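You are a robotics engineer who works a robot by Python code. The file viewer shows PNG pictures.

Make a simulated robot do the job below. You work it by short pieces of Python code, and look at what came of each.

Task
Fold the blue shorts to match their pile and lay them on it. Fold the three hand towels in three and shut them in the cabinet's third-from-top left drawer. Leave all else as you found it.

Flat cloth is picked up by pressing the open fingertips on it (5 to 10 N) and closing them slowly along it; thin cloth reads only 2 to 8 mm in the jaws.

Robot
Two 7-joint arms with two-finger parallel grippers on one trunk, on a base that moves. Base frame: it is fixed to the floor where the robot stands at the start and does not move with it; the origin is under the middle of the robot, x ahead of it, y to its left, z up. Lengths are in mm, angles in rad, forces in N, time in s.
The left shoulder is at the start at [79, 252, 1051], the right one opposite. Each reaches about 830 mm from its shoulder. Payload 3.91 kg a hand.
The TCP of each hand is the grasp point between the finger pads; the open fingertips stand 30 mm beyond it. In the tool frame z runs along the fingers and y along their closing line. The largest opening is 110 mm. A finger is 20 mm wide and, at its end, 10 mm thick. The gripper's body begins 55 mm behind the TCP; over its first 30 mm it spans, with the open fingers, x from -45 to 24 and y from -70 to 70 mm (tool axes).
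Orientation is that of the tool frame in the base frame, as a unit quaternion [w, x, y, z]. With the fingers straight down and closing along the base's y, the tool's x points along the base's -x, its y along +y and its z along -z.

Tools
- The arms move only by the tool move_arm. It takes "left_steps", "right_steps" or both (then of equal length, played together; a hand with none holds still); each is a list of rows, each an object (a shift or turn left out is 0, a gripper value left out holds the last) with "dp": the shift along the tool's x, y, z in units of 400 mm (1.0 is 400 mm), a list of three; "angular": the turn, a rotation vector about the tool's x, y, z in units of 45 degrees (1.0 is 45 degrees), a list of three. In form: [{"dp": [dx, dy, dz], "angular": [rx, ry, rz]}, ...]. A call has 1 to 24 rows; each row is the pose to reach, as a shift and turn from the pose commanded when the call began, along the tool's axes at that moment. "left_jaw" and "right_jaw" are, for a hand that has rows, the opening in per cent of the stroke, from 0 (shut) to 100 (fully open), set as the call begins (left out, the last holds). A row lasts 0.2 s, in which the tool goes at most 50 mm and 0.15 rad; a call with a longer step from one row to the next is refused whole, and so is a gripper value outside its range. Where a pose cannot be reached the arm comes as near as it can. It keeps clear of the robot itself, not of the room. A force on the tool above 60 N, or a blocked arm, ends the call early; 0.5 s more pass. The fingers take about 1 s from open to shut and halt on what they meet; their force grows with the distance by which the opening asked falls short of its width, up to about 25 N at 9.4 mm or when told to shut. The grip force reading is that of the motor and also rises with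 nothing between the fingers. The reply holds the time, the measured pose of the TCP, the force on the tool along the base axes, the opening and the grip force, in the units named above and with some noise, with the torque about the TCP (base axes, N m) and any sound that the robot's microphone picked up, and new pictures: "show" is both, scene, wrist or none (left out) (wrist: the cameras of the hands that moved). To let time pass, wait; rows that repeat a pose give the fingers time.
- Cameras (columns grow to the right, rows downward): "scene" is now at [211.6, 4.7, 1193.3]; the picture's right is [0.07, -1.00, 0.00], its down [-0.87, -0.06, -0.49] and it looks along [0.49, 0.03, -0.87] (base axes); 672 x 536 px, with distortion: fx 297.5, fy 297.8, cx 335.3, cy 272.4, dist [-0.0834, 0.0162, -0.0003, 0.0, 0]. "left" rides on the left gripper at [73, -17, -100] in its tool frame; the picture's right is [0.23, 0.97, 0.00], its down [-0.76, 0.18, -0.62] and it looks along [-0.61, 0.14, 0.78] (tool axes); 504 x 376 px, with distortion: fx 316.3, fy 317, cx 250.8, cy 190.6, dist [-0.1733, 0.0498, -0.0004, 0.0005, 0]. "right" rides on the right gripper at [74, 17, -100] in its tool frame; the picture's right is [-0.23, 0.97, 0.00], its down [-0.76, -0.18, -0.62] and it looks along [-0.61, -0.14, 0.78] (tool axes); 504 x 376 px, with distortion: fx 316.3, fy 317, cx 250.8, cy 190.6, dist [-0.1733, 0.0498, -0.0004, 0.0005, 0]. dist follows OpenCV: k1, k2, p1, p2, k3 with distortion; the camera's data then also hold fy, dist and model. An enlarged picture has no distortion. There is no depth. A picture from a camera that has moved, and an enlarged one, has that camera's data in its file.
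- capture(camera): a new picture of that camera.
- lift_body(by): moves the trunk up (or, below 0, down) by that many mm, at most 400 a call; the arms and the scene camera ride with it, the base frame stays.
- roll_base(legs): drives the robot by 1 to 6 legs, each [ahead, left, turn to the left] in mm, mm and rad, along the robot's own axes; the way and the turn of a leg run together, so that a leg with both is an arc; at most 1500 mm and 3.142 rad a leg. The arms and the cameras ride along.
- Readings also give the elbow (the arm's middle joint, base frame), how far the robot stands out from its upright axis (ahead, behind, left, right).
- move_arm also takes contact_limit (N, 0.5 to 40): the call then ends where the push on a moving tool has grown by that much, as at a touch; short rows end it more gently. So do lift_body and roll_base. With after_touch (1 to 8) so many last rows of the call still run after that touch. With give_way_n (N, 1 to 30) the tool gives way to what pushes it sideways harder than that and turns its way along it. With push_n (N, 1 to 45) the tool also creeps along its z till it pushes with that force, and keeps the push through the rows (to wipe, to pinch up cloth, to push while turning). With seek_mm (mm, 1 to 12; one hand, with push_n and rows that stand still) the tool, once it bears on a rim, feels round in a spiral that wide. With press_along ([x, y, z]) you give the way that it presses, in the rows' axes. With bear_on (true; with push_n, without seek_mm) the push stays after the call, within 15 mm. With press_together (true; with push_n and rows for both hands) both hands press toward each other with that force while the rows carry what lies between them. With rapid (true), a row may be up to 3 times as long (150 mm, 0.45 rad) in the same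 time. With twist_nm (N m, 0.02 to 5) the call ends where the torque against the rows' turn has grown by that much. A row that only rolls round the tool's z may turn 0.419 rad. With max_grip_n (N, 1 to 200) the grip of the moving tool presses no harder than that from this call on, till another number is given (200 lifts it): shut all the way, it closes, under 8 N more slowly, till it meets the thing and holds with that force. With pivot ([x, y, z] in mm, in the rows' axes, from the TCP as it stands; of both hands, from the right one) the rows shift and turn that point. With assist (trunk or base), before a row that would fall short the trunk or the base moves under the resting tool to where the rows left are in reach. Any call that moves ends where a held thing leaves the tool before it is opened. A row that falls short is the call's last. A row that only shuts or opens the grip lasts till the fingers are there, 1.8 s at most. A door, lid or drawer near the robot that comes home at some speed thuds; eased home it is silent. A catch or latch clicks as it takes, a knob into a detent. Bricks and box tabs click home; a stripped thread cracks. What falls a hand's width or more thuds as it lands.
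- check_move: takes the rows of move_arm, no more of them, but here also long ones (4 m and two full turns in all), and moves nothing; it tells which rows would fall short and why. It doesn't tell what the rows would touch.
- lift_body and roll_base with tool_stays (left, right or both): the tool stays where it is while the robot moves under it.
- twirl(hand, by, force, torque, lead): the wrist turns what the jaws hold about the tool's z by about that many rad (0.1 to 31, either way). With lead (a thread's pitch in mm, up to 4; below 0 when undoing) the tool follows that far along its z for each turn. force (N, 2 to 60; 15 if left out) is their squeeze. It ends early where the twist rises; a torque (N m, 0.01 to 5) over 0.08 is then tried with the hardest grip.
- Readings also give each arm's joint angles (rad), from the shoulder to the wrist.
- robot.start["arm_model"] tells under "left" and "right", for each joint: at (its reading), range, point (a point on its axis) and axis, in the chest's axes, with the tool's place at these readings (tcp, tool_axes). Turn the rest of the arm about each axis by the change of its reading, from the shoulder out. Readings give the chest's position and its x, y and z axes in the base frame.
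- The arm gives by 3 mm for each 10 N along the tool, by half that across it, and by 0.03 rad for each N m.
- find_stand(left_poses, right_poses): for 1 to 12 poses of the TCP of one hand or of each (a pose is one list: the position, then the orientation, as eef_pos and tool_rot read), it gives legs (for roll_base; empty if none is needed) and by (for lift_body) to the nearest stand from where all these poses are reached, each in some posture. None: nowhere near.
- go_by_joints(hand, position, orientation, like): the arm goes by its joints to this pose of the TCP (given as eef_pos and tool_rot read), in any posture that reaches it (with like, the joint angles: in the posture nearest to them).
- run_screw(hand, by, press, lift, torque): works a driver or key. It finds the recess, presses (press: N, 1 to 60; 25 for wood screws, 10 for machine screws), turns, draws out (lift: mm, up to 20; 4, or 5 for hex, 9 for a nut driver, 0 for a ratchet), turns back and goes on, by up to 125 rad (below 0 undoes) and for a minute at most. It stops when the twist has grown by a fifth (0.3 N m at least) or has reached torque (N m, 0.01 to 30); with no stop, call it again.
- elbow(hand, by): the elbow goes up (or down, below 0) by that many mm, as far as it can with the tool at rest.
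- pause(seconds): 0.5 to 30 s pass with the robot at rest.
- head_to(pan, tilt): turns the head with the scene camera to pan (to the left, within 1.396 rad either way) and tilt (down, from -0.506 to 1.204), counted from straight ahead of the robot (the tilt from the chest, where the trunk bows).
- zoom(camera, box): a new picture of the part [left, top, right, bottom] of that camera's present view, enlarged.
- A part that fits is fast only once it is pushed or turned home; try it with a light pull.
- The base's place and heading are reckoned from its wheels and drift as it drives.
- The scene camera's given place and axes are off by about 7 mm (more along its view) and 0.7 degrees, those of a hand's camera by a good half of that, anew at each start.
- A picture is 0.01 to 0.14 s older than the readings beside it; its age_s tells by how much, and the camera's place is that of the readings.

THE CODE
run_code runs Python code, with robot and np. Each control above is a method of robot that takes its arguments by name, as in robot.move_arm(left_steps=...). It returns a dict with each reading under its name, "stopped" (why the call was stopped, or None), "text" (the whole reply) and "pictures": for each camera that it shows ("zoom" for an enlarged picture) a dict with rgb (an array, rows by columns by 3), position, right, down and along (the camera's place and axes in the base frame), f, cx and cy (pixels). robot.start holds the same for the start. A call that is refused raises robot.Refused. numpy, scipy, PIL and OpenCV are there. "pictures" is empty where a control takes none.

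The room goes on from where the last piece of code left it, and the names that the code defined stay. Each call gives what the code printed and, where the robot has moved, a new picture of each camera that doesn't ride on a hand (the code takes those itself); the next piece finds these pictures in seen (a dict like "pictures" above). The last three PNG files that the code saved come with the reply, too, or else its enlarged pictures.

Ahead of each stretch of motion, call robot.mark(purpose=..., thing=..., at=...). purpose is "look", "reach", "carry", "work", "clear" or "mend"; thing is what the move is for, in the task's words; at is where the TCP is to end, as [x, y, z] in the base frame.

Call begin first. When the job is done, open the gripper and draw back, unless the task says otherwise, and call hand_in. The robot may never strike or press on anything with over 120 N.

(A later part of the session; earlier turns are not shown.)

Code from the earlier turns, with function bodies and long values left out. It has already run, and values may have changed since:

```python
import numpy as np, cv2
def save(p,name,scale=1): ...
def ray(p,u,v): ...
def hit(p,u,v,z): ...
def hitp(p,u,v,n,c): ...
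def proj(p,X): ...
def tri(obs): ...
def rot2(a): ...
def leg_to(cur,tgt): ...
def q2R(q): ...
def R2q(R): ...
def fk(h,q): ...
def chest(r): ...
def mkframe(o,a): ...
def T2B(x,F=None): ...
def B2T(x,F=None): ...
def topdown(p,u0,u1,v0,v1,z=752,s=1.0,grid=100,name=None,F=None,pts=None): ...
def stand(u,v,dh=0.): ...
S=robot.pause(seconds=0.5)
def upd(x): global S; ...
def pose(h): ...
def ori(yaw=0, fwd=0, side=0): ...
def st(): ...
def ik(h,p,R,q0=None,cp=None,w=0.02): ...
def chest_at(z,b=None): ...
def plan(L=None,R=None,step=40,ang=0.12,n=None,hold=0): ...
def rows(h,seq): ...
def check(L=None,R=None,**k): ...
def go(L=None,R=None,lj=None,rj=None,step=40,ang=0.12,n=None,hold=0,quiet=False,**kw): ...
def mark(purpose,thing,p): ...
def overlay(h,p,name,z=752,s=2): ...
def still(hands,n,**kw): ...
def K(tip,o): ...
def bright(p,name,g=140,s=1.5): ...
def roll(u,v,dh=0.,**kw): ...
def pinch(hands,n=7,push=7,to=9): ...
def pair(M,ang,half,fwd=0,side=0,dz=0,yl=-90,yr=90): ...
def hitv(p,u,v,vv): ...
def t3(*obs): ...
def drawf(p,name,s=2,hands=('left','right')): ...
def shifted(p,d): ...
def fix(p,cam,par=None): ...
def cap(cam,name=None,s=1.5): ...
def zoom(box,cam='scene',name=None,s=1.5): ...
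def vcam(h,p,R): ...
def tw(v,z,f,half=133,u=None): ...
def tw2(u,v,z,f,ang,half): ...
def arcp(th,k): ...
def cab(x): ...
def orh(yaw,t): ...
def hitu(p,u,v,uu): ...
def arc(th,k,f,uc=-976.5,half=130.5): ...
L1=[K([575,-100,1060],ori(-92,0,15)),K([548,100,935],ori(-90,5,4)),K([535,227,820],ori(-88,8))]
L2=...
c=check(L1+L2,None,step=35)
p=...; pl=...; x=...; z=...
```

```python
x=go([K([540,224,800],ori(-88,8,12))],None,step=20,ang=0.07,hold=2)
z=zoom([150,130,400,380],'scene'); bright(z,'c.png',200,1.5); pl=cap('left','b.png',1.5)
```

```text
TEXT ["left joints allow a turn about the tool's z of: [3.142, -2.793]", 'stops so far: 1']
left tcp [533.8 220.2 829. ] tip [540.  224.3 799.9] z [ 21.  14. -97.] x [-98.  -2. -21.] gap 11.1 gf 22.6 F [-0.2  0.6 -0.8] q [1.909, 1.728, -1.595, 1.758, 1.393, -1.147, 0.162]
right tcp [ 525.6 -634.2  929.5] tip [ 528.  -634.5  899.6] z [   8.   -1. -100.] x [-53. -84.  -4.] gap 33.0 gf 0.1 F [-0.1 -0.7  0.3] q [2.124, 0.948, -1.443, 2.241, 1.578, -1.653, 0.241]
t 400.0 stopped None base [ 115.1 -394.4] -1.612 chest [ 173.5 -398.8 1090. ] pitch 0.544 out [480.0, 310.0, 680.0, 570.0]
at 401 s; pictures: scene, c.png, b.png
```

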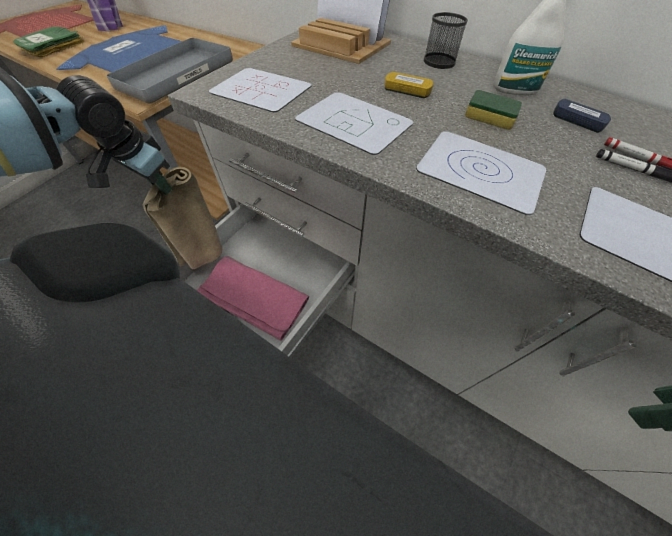

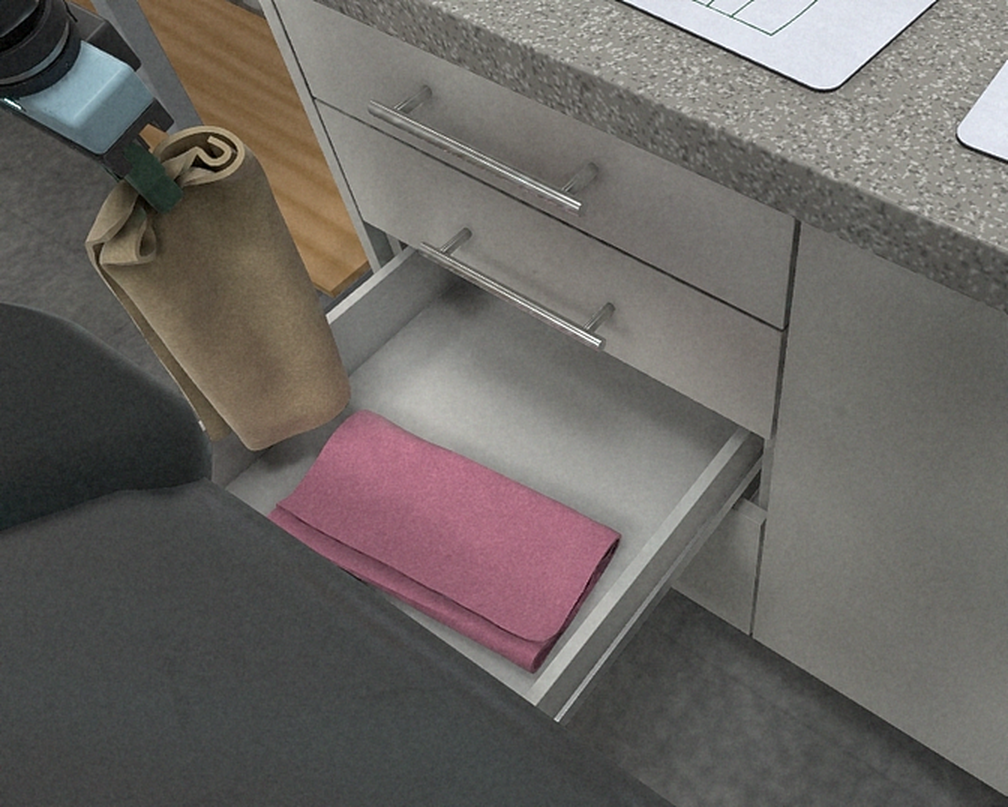

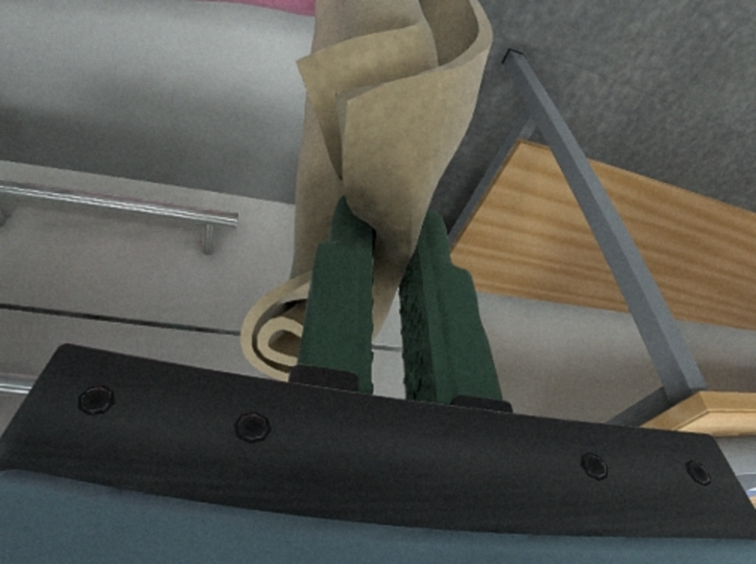

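```python
for zz in (515,528,545): print(zz,B2T(hit(z,347/1.5,405/1.5,zz)),B2T(hit(z,253/1.5,450/1.5,zz)),B2T(hit(z,215/1.5,440/1.5,zz)))
pl=cap('left','b.png',1.5)
z2=zoom([135,160,255,290],'scene'); bright(z2,'a.png',190,1.6)
pr=cap('right','c.png',1.5)
```

```text
515 [585.2 217.4 515. ] [499.4 255.  515. ] [488.4 294.4 515. ]
528 [580.2 206.8 528. ] [496.  243.7 528. ] [485.2 282.4 528. ]
545 [573.7 193.  545. ] [491.5 229.  545. ] [481.  266.8 545. ]
at 401 s; pictures: b.png, a.png, c.png
```

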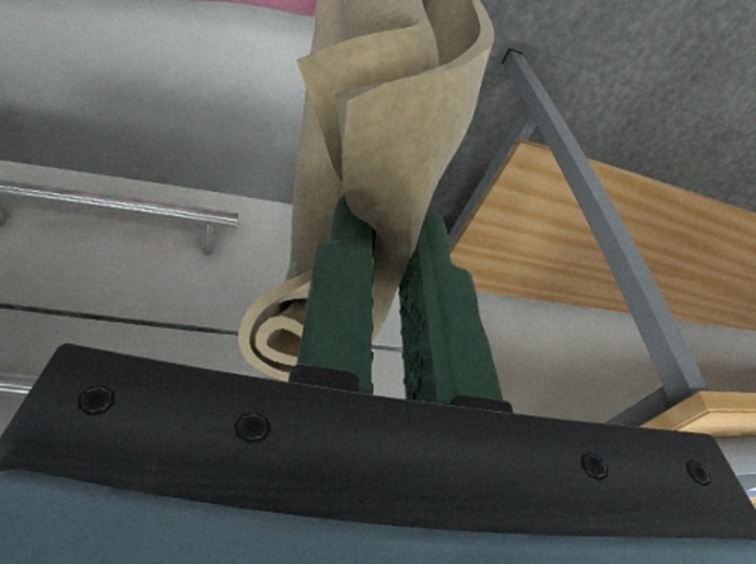

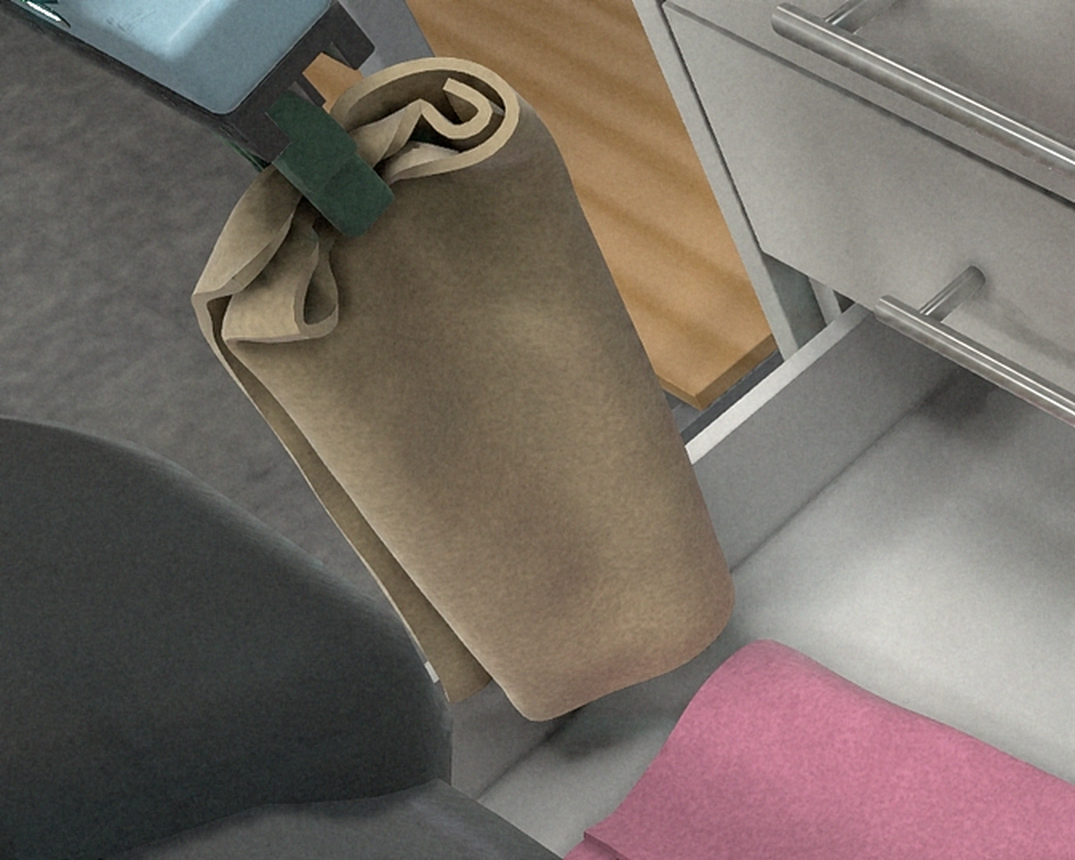

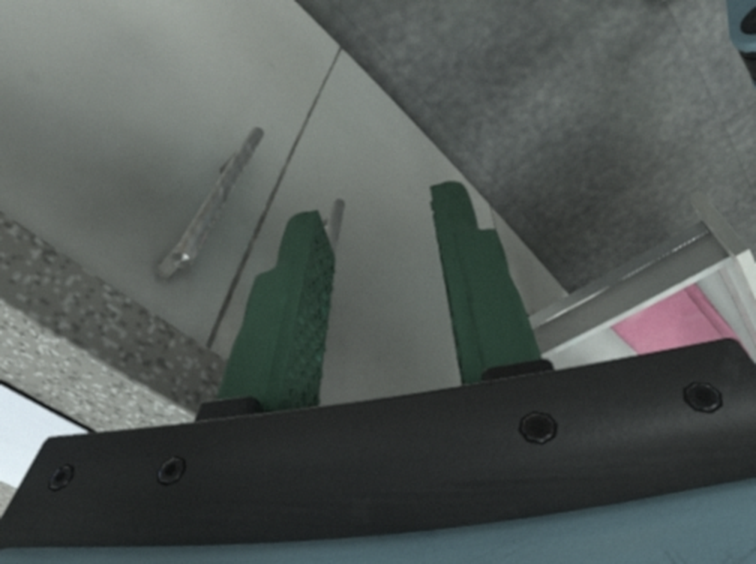

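```python
L2=[K([536,213,772],ori(-84,10,12)),K([537,188,735],ori(-85,12,12)),K([542,65,620],ori(-87,16,11)),K([547,-38,536],ori(-89,10,9))]
c=check(L2,None,step=25)
if 'every row' in c['text']:
    x=go(L2,None,step=25)
    z=zoom([150,130,400,380],'scene'); bright(z,'c.png',200,1.5); pl=cap('left','b.png',1.5)
    p=cap('scene'); topdown(p,380,760,-220,330,z=510,s=1.6,grid=50,name='a.png')
```

```text
rows 16 every row is in reach
TEXT ["left joints allow a turn about the tool's z of: [4.538, -1.92]", 'stops so far: 1']
left tcp [543.9 -43.2 565.5] tip [548.7 -37.8 536.4] z [ 16.  18. -97.] x [-99.  -0. -16.] gap 11.1 gf 22.0 F [-0.2  1.1 -0.3] q [1.529, 0.993, -1.878, 1.742, 0.728, -0.983, 1.236]
right tcp [ 525.5 -634.2  929.7] tip [ 527.9 -634.4  899.8] z [   8.   -1. -100.] x [-53. -84.  -4.] gap 33.0 gf 0.0 F [-0.3 -0.7  0.1] q [2.126, 0.948, -1.443, 2.241, 1.58, -1.655, 0.241]
t 404.6 stopped None base [ 115.1 -394.4] -1.612 chest [ 173.3 -398.7 1088.8] pitch 0.545 out [480.0, 310.0, 590.0, 570.0]
at 405 s; pictures: scene, c.png, b.png, a.png
```

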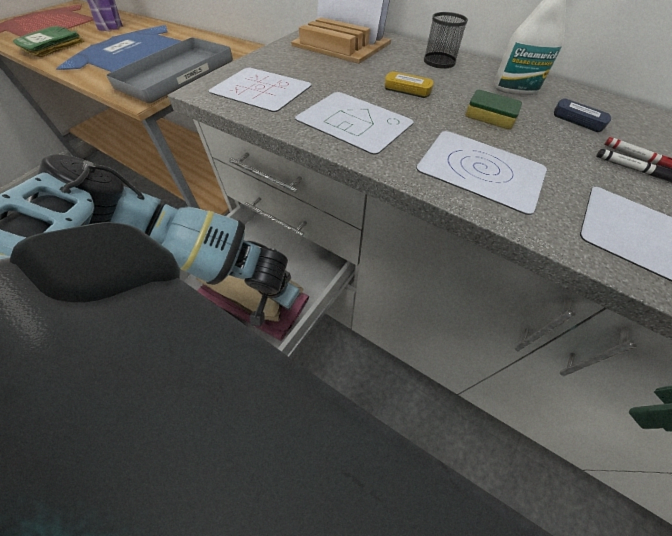

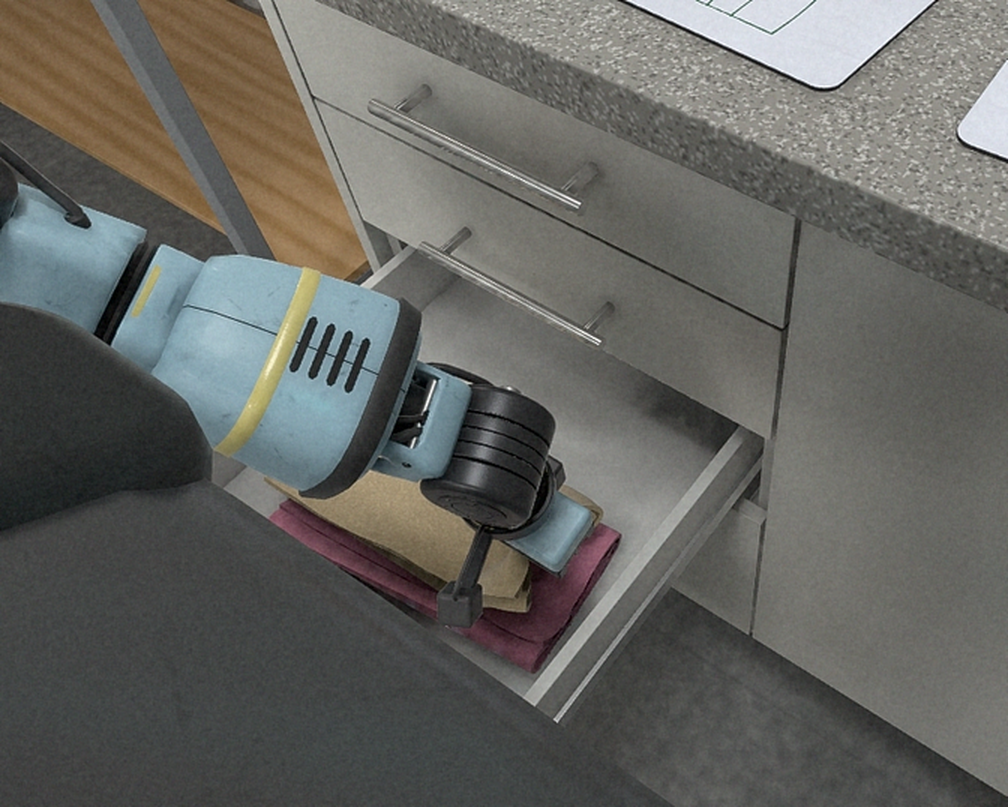

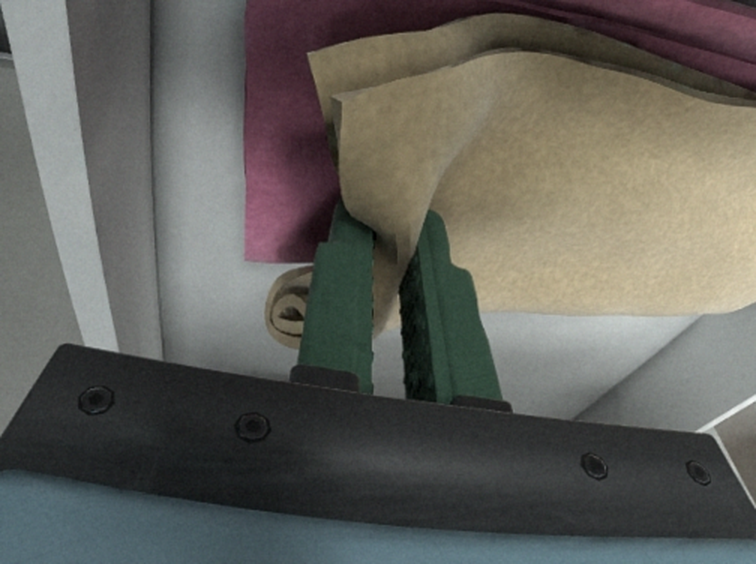

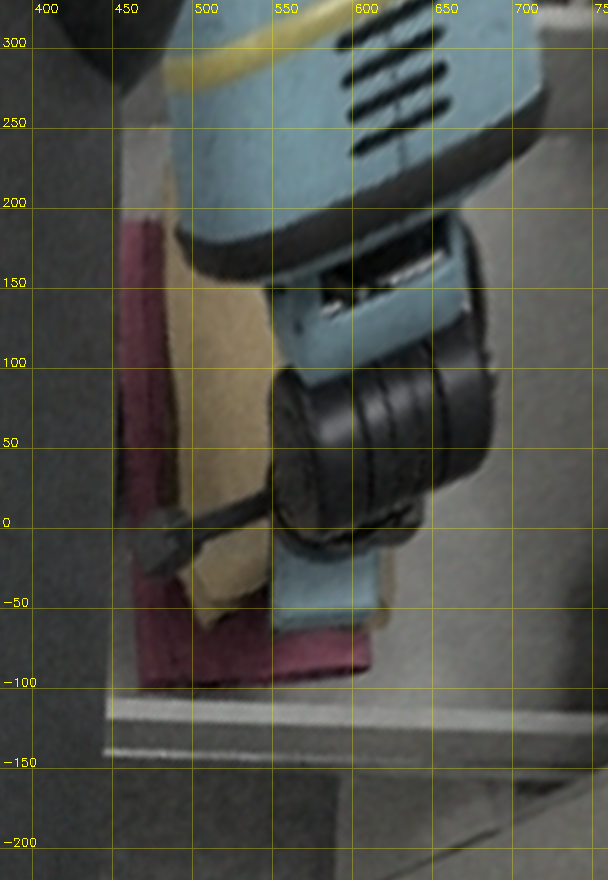

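```python
L3=[K([543,-48,522],ori(-88,7,7)),K([541,-53,510],ori(-88,4,5))]
L4=[K([541,-70,518],ori(-88,4,4)),K([539,-75,560],ori(-88,4,3)),K([520,-90,720],ori(-100,4,2)),K([520,-150,905],ori(-130,5))]
c=check(L3+L4,None,step=30)
if 'every row' in c['text']:
    x=go(L3,None,step=12,contact_limit=6)
    mark('clear','tan hand towel',L4[-1][0])
    x=still(['left'],3,left_jaw=45)
    x=go(L4[:2],None,step=18,quiet=True)
    x=go(L4[2:],None,step=40)
    z=zoom([170,190,370,380],'scene'); bright(z,'c.png',200,1.5); pl=cap('left','b.png',1.5)
    p=cap('scene'); topdown(p,380,760,-220,330,z=510,s=1.6,grid=50,name='a.png')
```

```text
rows 16 every row is in reach
TEXT ["left joints allow a turn about the tool's z of: [4.363, -2.094]", 'stops so far: 1']
left tcp [538.7 -55.1 539.6] tip [541.3 -53.  509.8] z [  9.   7. -99.] x [-100.   -4.   -9.] gap 11.1 gf 22.2 F [-0.1  1.1  0. ] q [1.489, 0.958, -1.864, 1.637, 0.883, -0.853, 1.129]
right tcp [ 525.6 -634.3  929.5] tip [ 528.1 -634.6  899.6] z [   8.   -1. -100.] x [-53. -84.  -4.] gap 33.0 gf 0.0 F [-0.1 -0.5  0.2] q [2.126, 0.948, -1.443, 2.241, 1.58, -1.655, 0.241]
t 406.3 stopped None base [ 115.1 -394.4] -1.612 chest [ 173.5 -398.9 1088.8] pitch 0.545 out [480.0, 310.0, 580.0, 570.0]
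TEXT ['stops so far: 1']
TEXT ["left joints allow a turn about the tool's z of: [4.363, -1.92]", 'stops so far: 1']
TEXT ["left joints allow a turn about the tool's z of: [3.491, -2.443]", 'stops so far: 1']
left tcp [ 520.9 -153.3  934.9] tip [ 520.8 -150.8  905. ] z [  -0.    9. -100.] x [-76.  64.   6.] gap 49.1 gf 0.1 F [-0.3  0.4 -0.5] q [2.264, 1.04, -1.557, 2.276, 1.693, -1.712, 0.581]
right tcp [ 525.5 -634.   929.5] tip [ 528.  -634.2  899.6] z [   8.   -1. -100.] x [-53. -84.  -4.] gap 33.0 gf 0.0 F [-0.2 -0.4  0.1] q [2.136, 0.948, -1.435, 2.241, 1.59, -1.662, 0.243]
t 411.1 stopped None base [ 115.1 -394.4] -1.612 chest [ 174.5 -398.7 1085. ] pitch 0.55 out [480.0, 310.0, 590.0, 570.0]
at 411 s; pictures: scene, c.png, b.png, a.png
```

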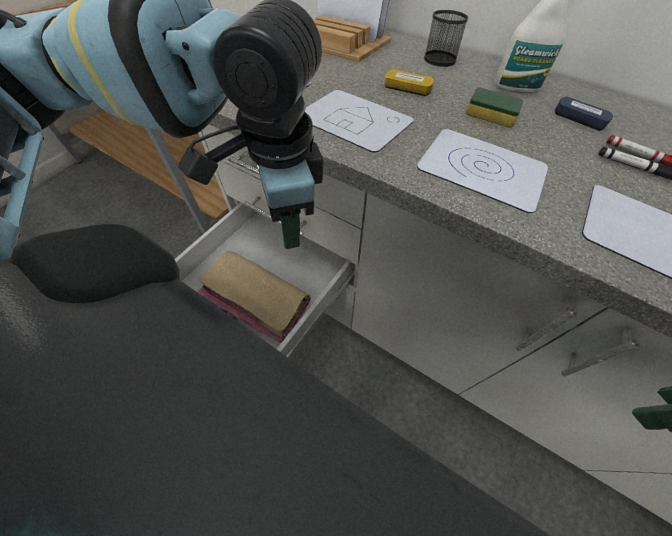

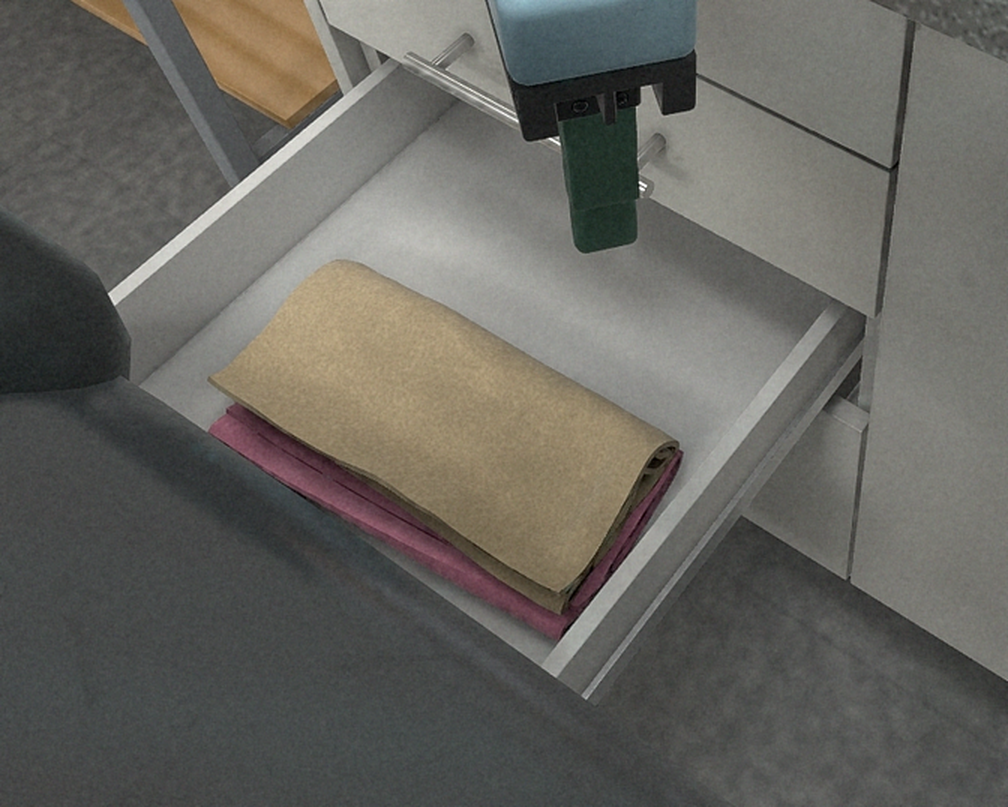

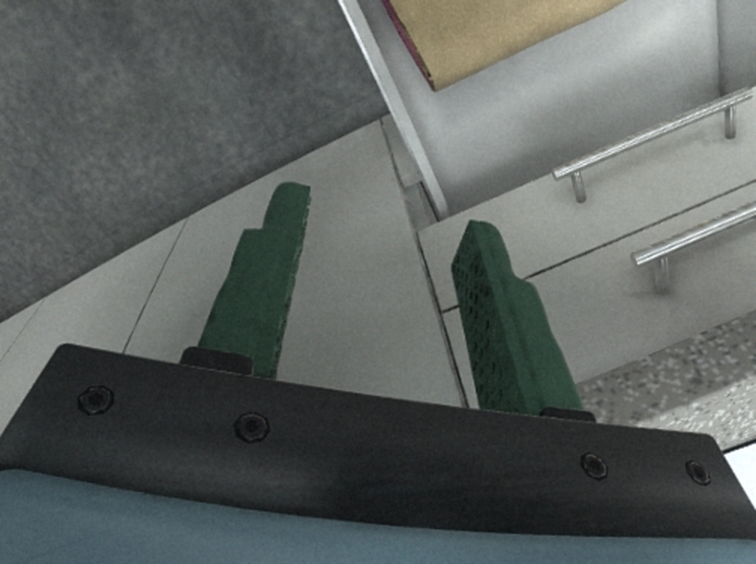

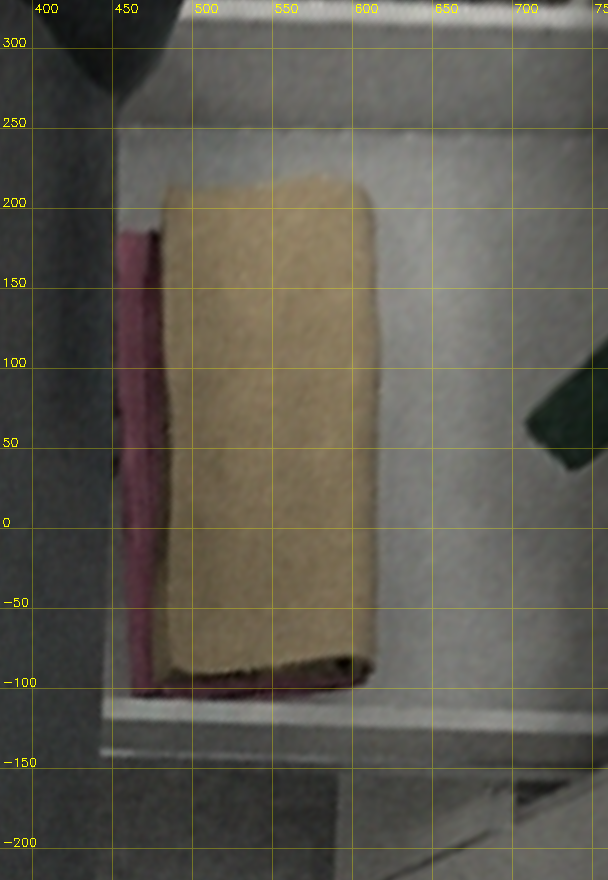

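```python
print(t3((z,678/1.5,445/1.5),(pl,436/1.5,90/1.5)))
z2=zoom([262,275,322,345],'scene'); bright(z2,'a.png',170,1.6)
zl=zoom([230,0,340,80],'left'); bright(zl,'b.png',190,1.6)
z3=zoom([190,240,260,310],'scene'); bright(z3,'c.png',170,1.6)
```

```text
(array([600. , -94.7, 522.8]), [6.1, 6.1])
at 411 s; pictures: a.png, b.png, c.png
```

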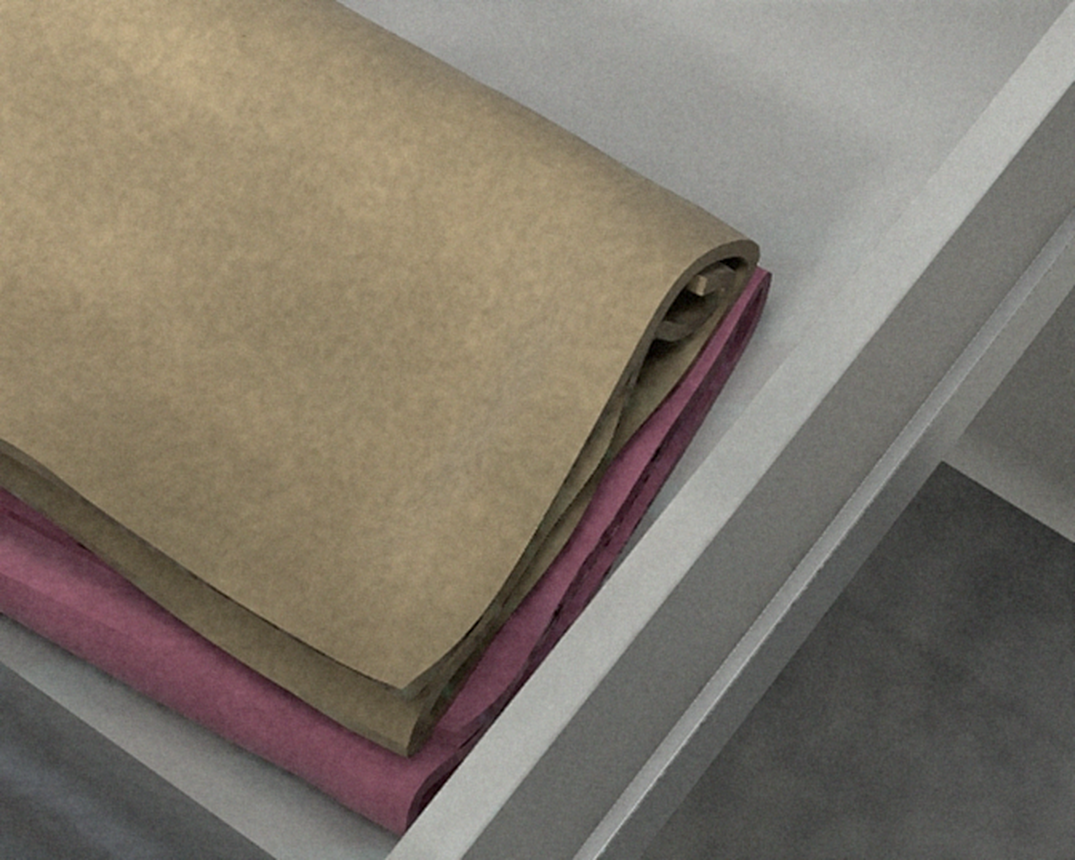

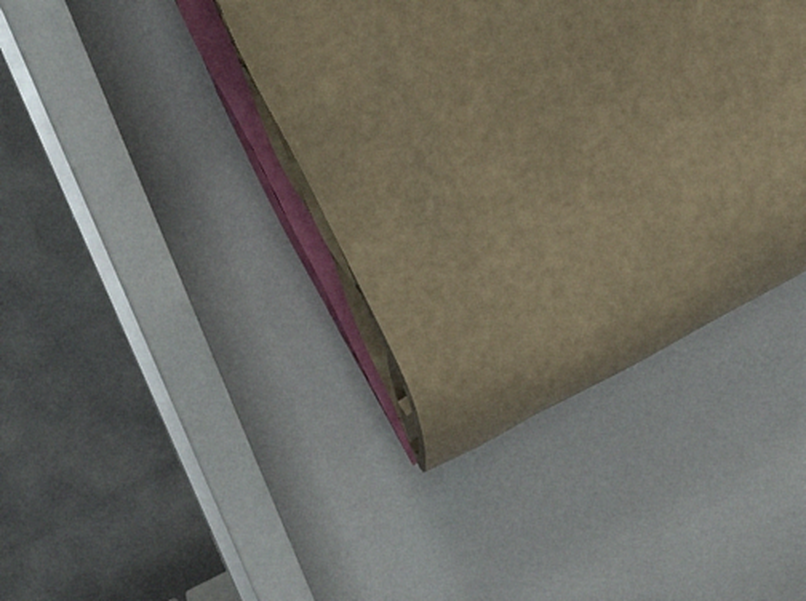

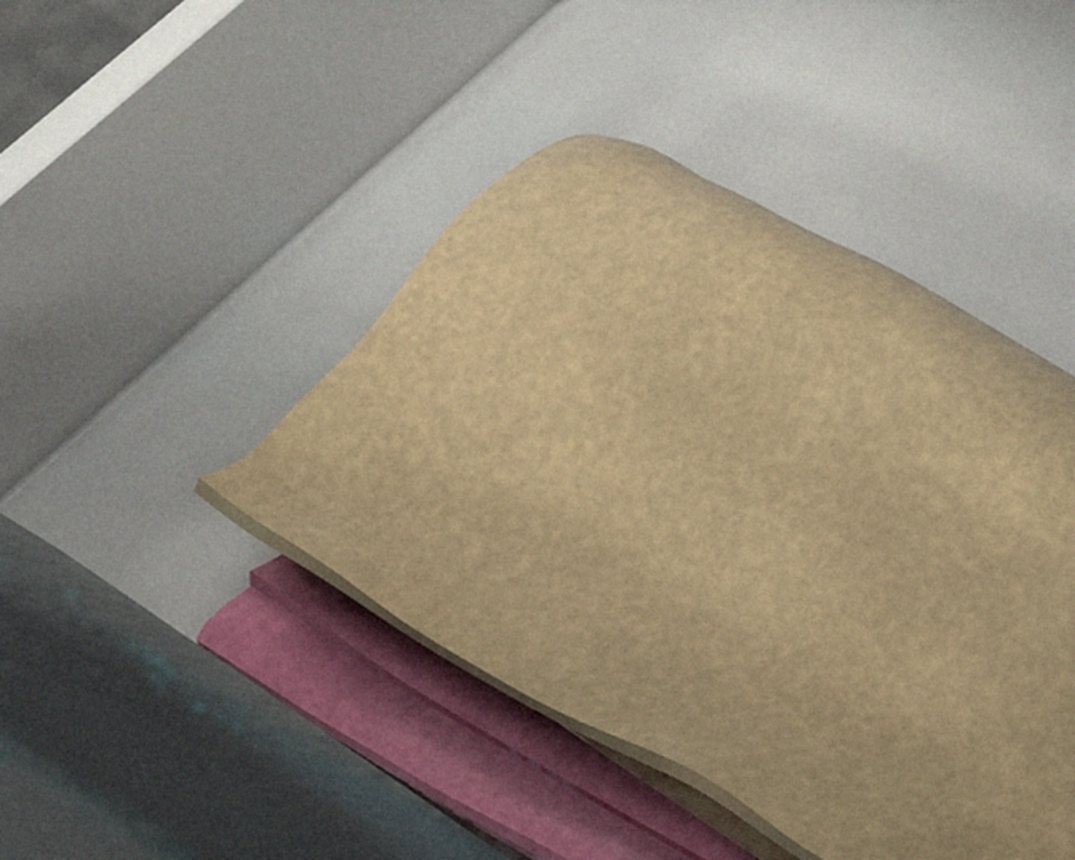

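```python
mark('reach','teal hand towel',[-885,210,935])
b=S['robot x, y, heading']; w1=stand(-250,-378,0); w2=stand(-640,-200,0)
legs=[leg_to(b,w1),leg_to(w1,w2)]
x=upd(robot.roll_base(legs=legs)); print(x['stopped'],[l for l in x['text'].split('\n') if not l.startswith(('t:','left','right','trunk travel','robot x','stands out','chest ','head pan'))])
upd(robot.head_to(pan=0.,tilt=0.75)); st()
p=cap('scene','a.png',1.5)
topdown(p,-1000,-200,-50,750,z=752,s=1.1,grid=100,name='b.png');
```

```text
None ['stops so far: 1', 'cut short: leg 1']
left tcp [-935.4  155.8  934.7] tip [-938.2  155.4  904.8] z [  -9.   -2. -100.] x [-56. -82.   6.] gap 49.1 gf 0.0 F [-0.4 -0.3 -0.4] q [2.264, 1.035, -1.559, 2.272, 1.693, -1.717, 0.585]
right tcp [-458.1  207.7  929.6] tip [-458.1  210.1  899.7] z [  -0.    8. -100.] x [ 89. -45.  -4.] gap 33.0 gf 0.1 F [ 0.8 -0.1  0.3] q [2.136, 0.948, -1.435, 2.241, 1.59, -1.662, 0.243]
t 420.6 stopped None base [-647.9 -221.8] 0.052 chest [-657.6 -165.1 1084.8] pitch 0.55 out [480.0, 310.0, 580.0, 570.0]
at 421 s; pictures: scene, a.png, b.png
```

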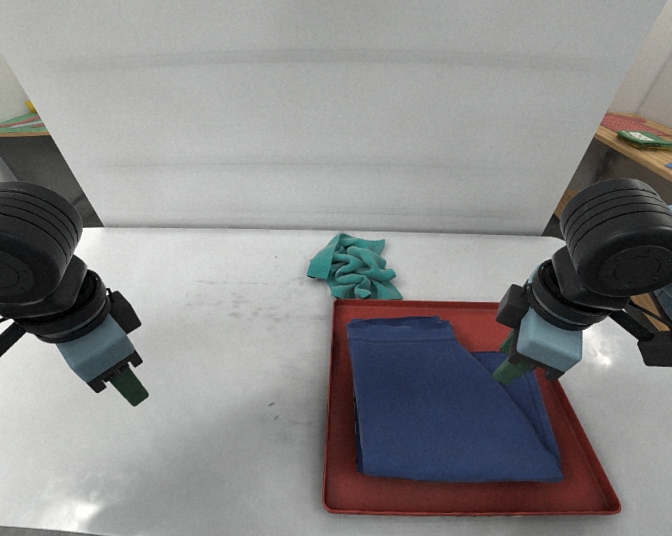

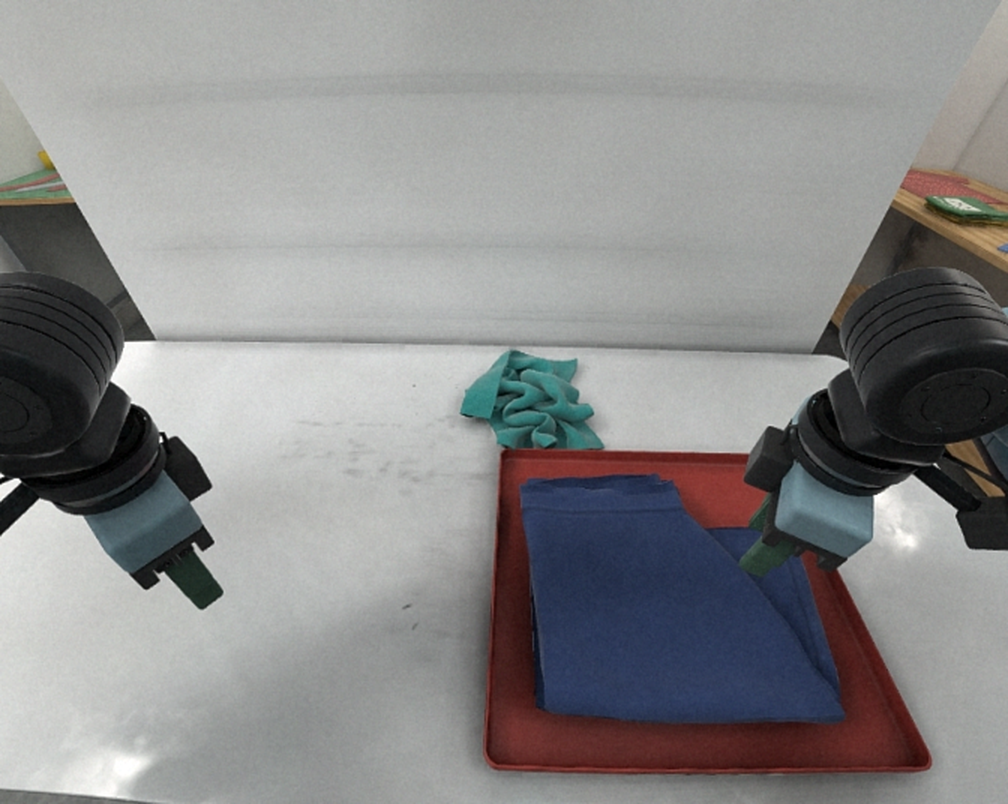

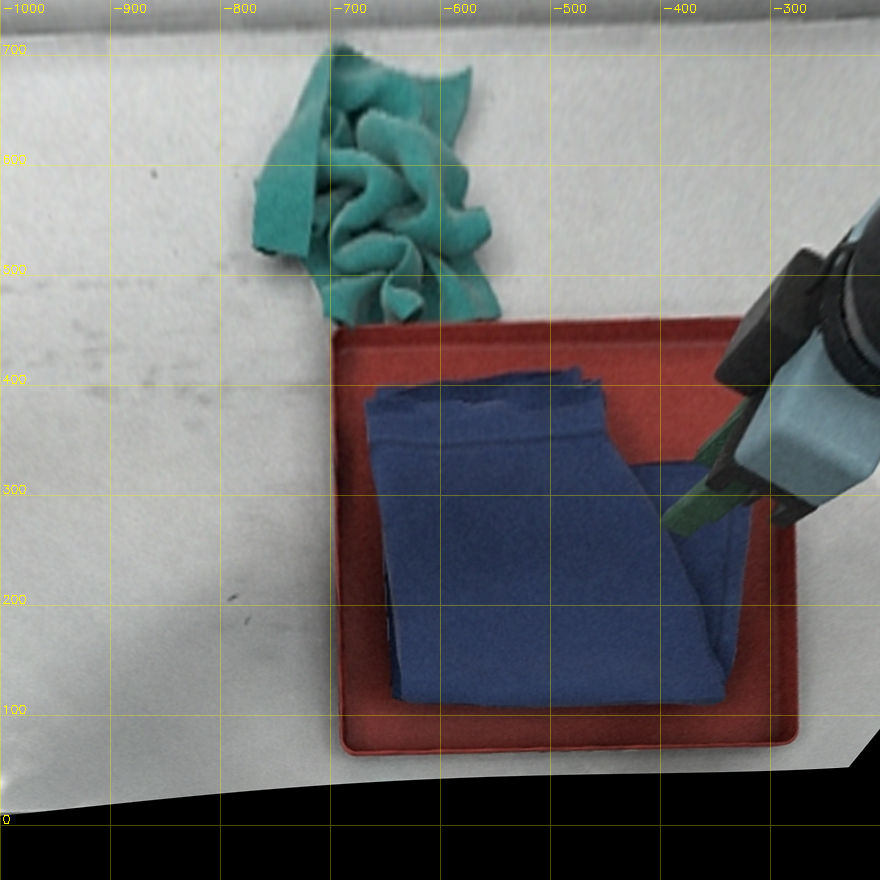

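```python
zt=zoom([295,220,415,315],'scene'); bright(zt,'a.png',235,1.8)
z2=zoom([300,228,365,293],'scene'); bright(z2,'b.png',235,1.6)
pl=cap('left','c.png',1.5)
```

```text
at 421 s; pictures: a.png, b.png, c.png
```

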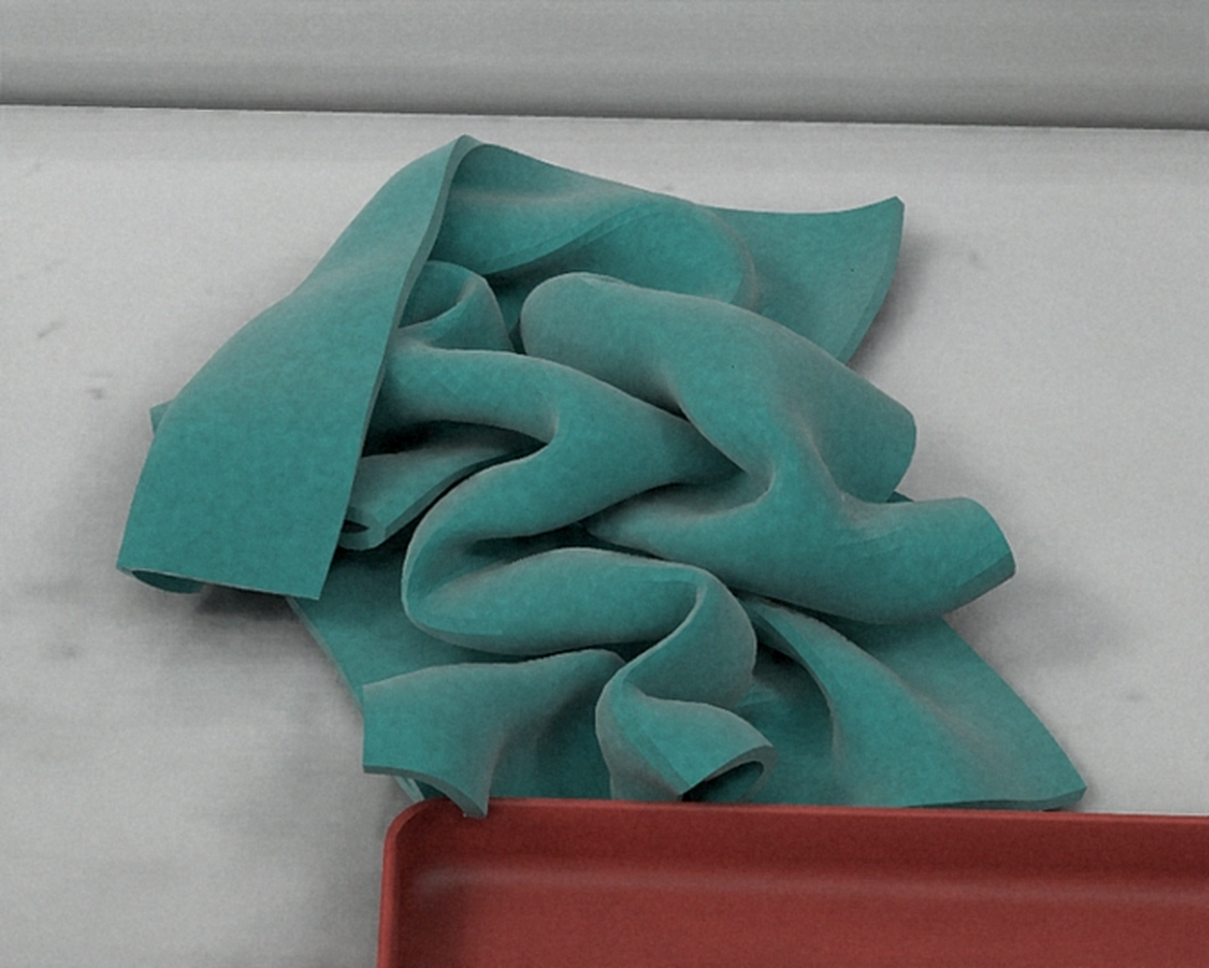

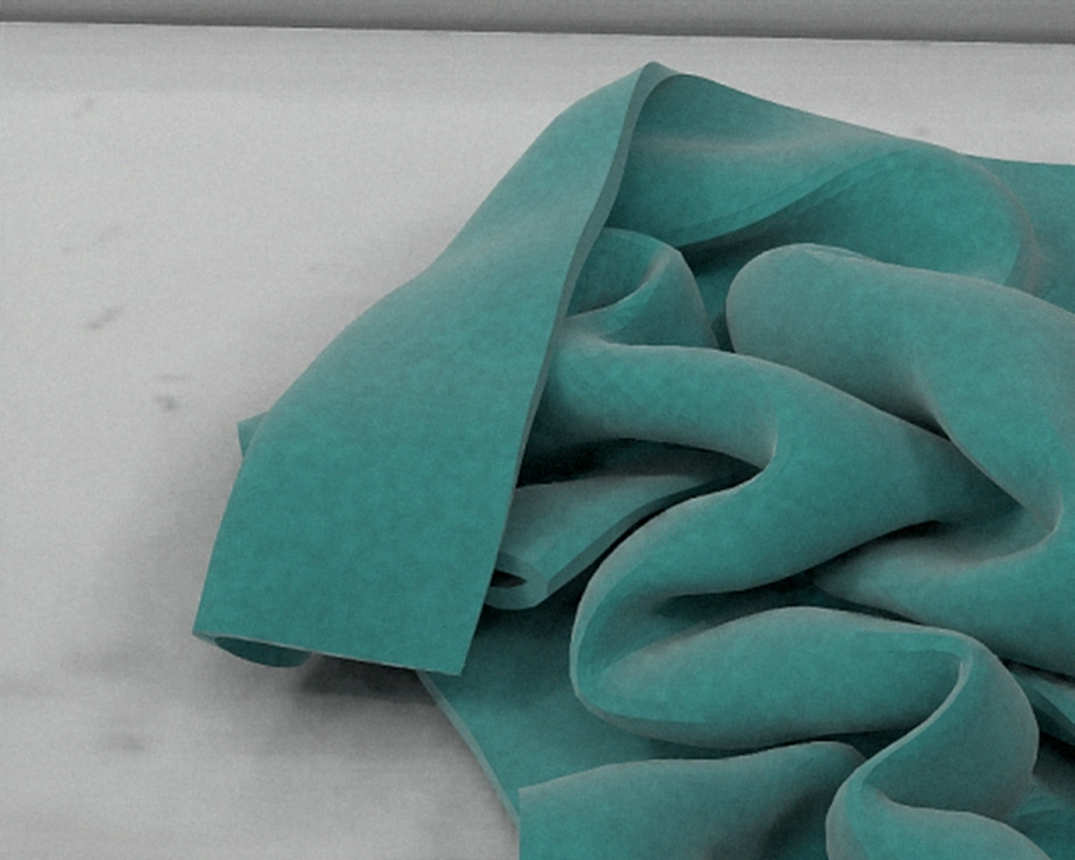

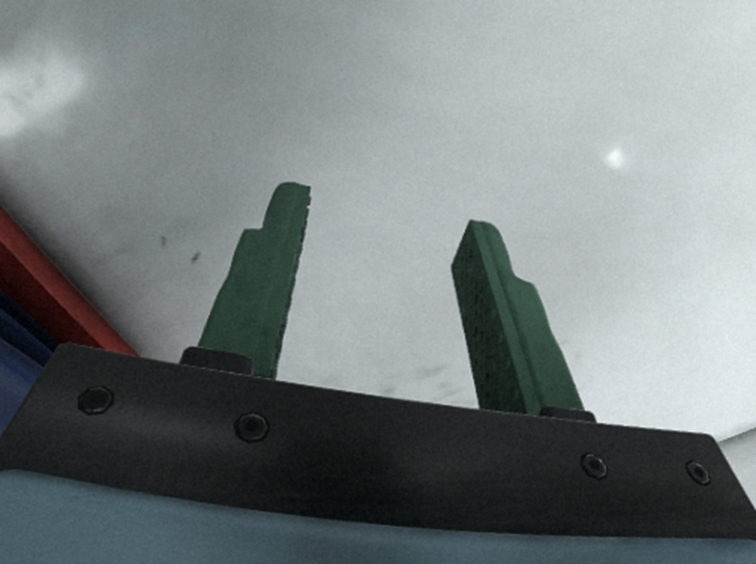

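```python
for nm,q in [('A',(320,597)),('Aleft',(118,568)),('apex',(465,138)),('B',(900,200)),('C',(1085,795)),('D',(487,812)),('fold under',(370,540))]:
    print(nm,[np.round(B2T(hit(zt,q[0]/1.8,q[1]/1.8,zz))[:2]) for zz in (755,770,785,800)])
for yaw,t in [(-55,-45),(-70,-45),(-90,-45),(-55,-30),(-30,-40),(-10,-30)]:
    print(yaw,t,end=' '); c=check([K([-720,400,880],orh(yaw,t*0.5)),K([-725,505,785],orh(yaw,t))],None)
for f in (0,15,30): print(f,end=' '); c=check([K([-725,400,880],ori(-10,f)),K([-725,505,765],ori(-10,f))],None)
```

```text
A [array([-719.,  513.]), array([-718.,  497.]), array([-716.,  482.]), array([-714.,  466.])]
Aleft [array([-769.,  520.]), array([-765.,  504.]), array([-762.,  488.]), array([-759.,  472.])]
apex [array([-693.,  705.]), array([-693.,  684.]), array([-692.,  662.]), array([-691.,  640.])]
B [array([-571.,  682.]), array([-574.,  661.]), array([-577.,  640.]), array([-580.,  619.])]
C [array([-544.,  459.]), array([-548.,  445.]), array([-552.,  431.]), array([-556.,  417.])]
D [array([-677.,  446.]), array([-676.,  433.]), array([-676.,  419.]), array([-676.,  405.])]
fold under [array([-709.,  534.]), array([-707.,  517.]), array([-706.,  501.]), array([-705.,  485.])]
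-55 -45 rows 14 every row is in reach
-70 -45 rows 14 every row is in reach
-90 -45 rows 13 every row is in reach
-55 -30 rows 14 every row is in reach
-30 -40 rows 14 left hand would fall short: row 13, 14 (row 13: the arm would meet the robot's body; short by 39.0 mm and 0.087 rad; no clear posture reaches the last pose from here; it does with the base 71.0 mm ahead and -71.0 to the left; it does with the tool turned by [0.297, -0.262, -0.332] rad about the base axes; with assist the robot looks for a place from which the rows are in reach)
-10 -30 rows 14 left hand would fall short: row 12, 13, 14 (row 12: the arm would meet the robot's body; short by 35.0 mm and 0.07 rad; no clear posture reaches the last pose from here; it does with the base 71.0 mm ahead and -71.0 to the left and the trunk moved by -150.0; with assist the robot looks for a place from which the rows are in reach)
0 rows 14 left hand would fall short: row 12, 13, 14 (row 12: the arm is stretched; short by 11.0 mm and 0.0 rad; no clear posture reaches the last pose from here; it does with the base 100.0 mm ahead and 0.0 to the left and the trunk moved by -150.0; with assist the robot looks for a place from which the rows are in reach)
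15 rows 14 every row is in reach
30 rows 14 every row is in reach
at 421 s; pictures: scene
```

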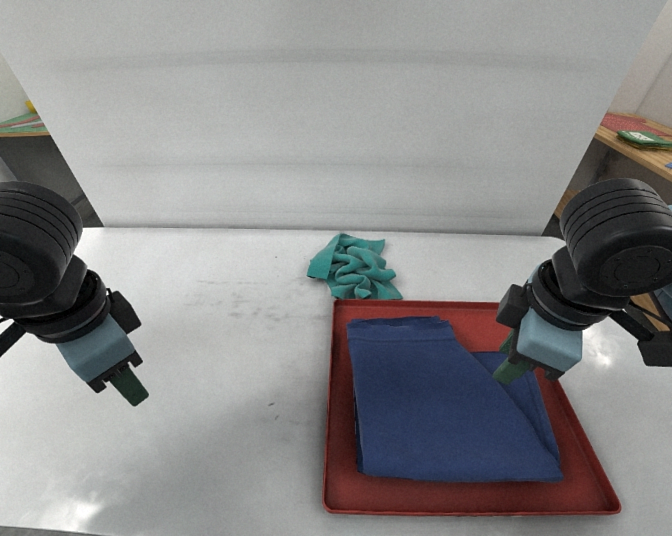

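```python
mark('reach','teal hand towel',[-722,480,808])
Lk=[K([-742,435,865],orh(-70,-30))]
x=go(Lk,None,lj=36,step=35)
pl=cap('left','a.png',2)
zl=zoom([120,20,400,230],'left'); bright(zl,'b.png',235,2)
```

```text
TEXT ["left joints allow a turn about the tool's z of: [2.967, -3.84]", 'stops so far: 1']
left tcp [-736.7  420.8  891.2] tip [-741.9  434.9  865.3] z [-17.  47. -86.] x [-94. -34.   0.] gap 40.1 gf 0.0 F [-1.  -0.5 -0.2] q [2.169, 0.194, -1.705, 1.361, 1.117, -1.419, -0.049]
right tcp [-458.1  207.7  929.6] tip [-458.1  210.1  899.7] z [  -0.    8. -100.] x [ 89. -45.  -4.] gap 33.0 gf 0.1 F [ 0.5 -0.1  0.1] q [2.136, 0.948, -1.436, 2.241, 1.59, -1.662, 0.243]
t 423.1 stopped None base [-647.9 -221.8] 0.052 chest [-657.4 -165.2 1085.2] pitch 0.549 out [690.0, 310.0, 350.0, 570.0]
at 423 s; pictures: scene, a.png, b.png
```

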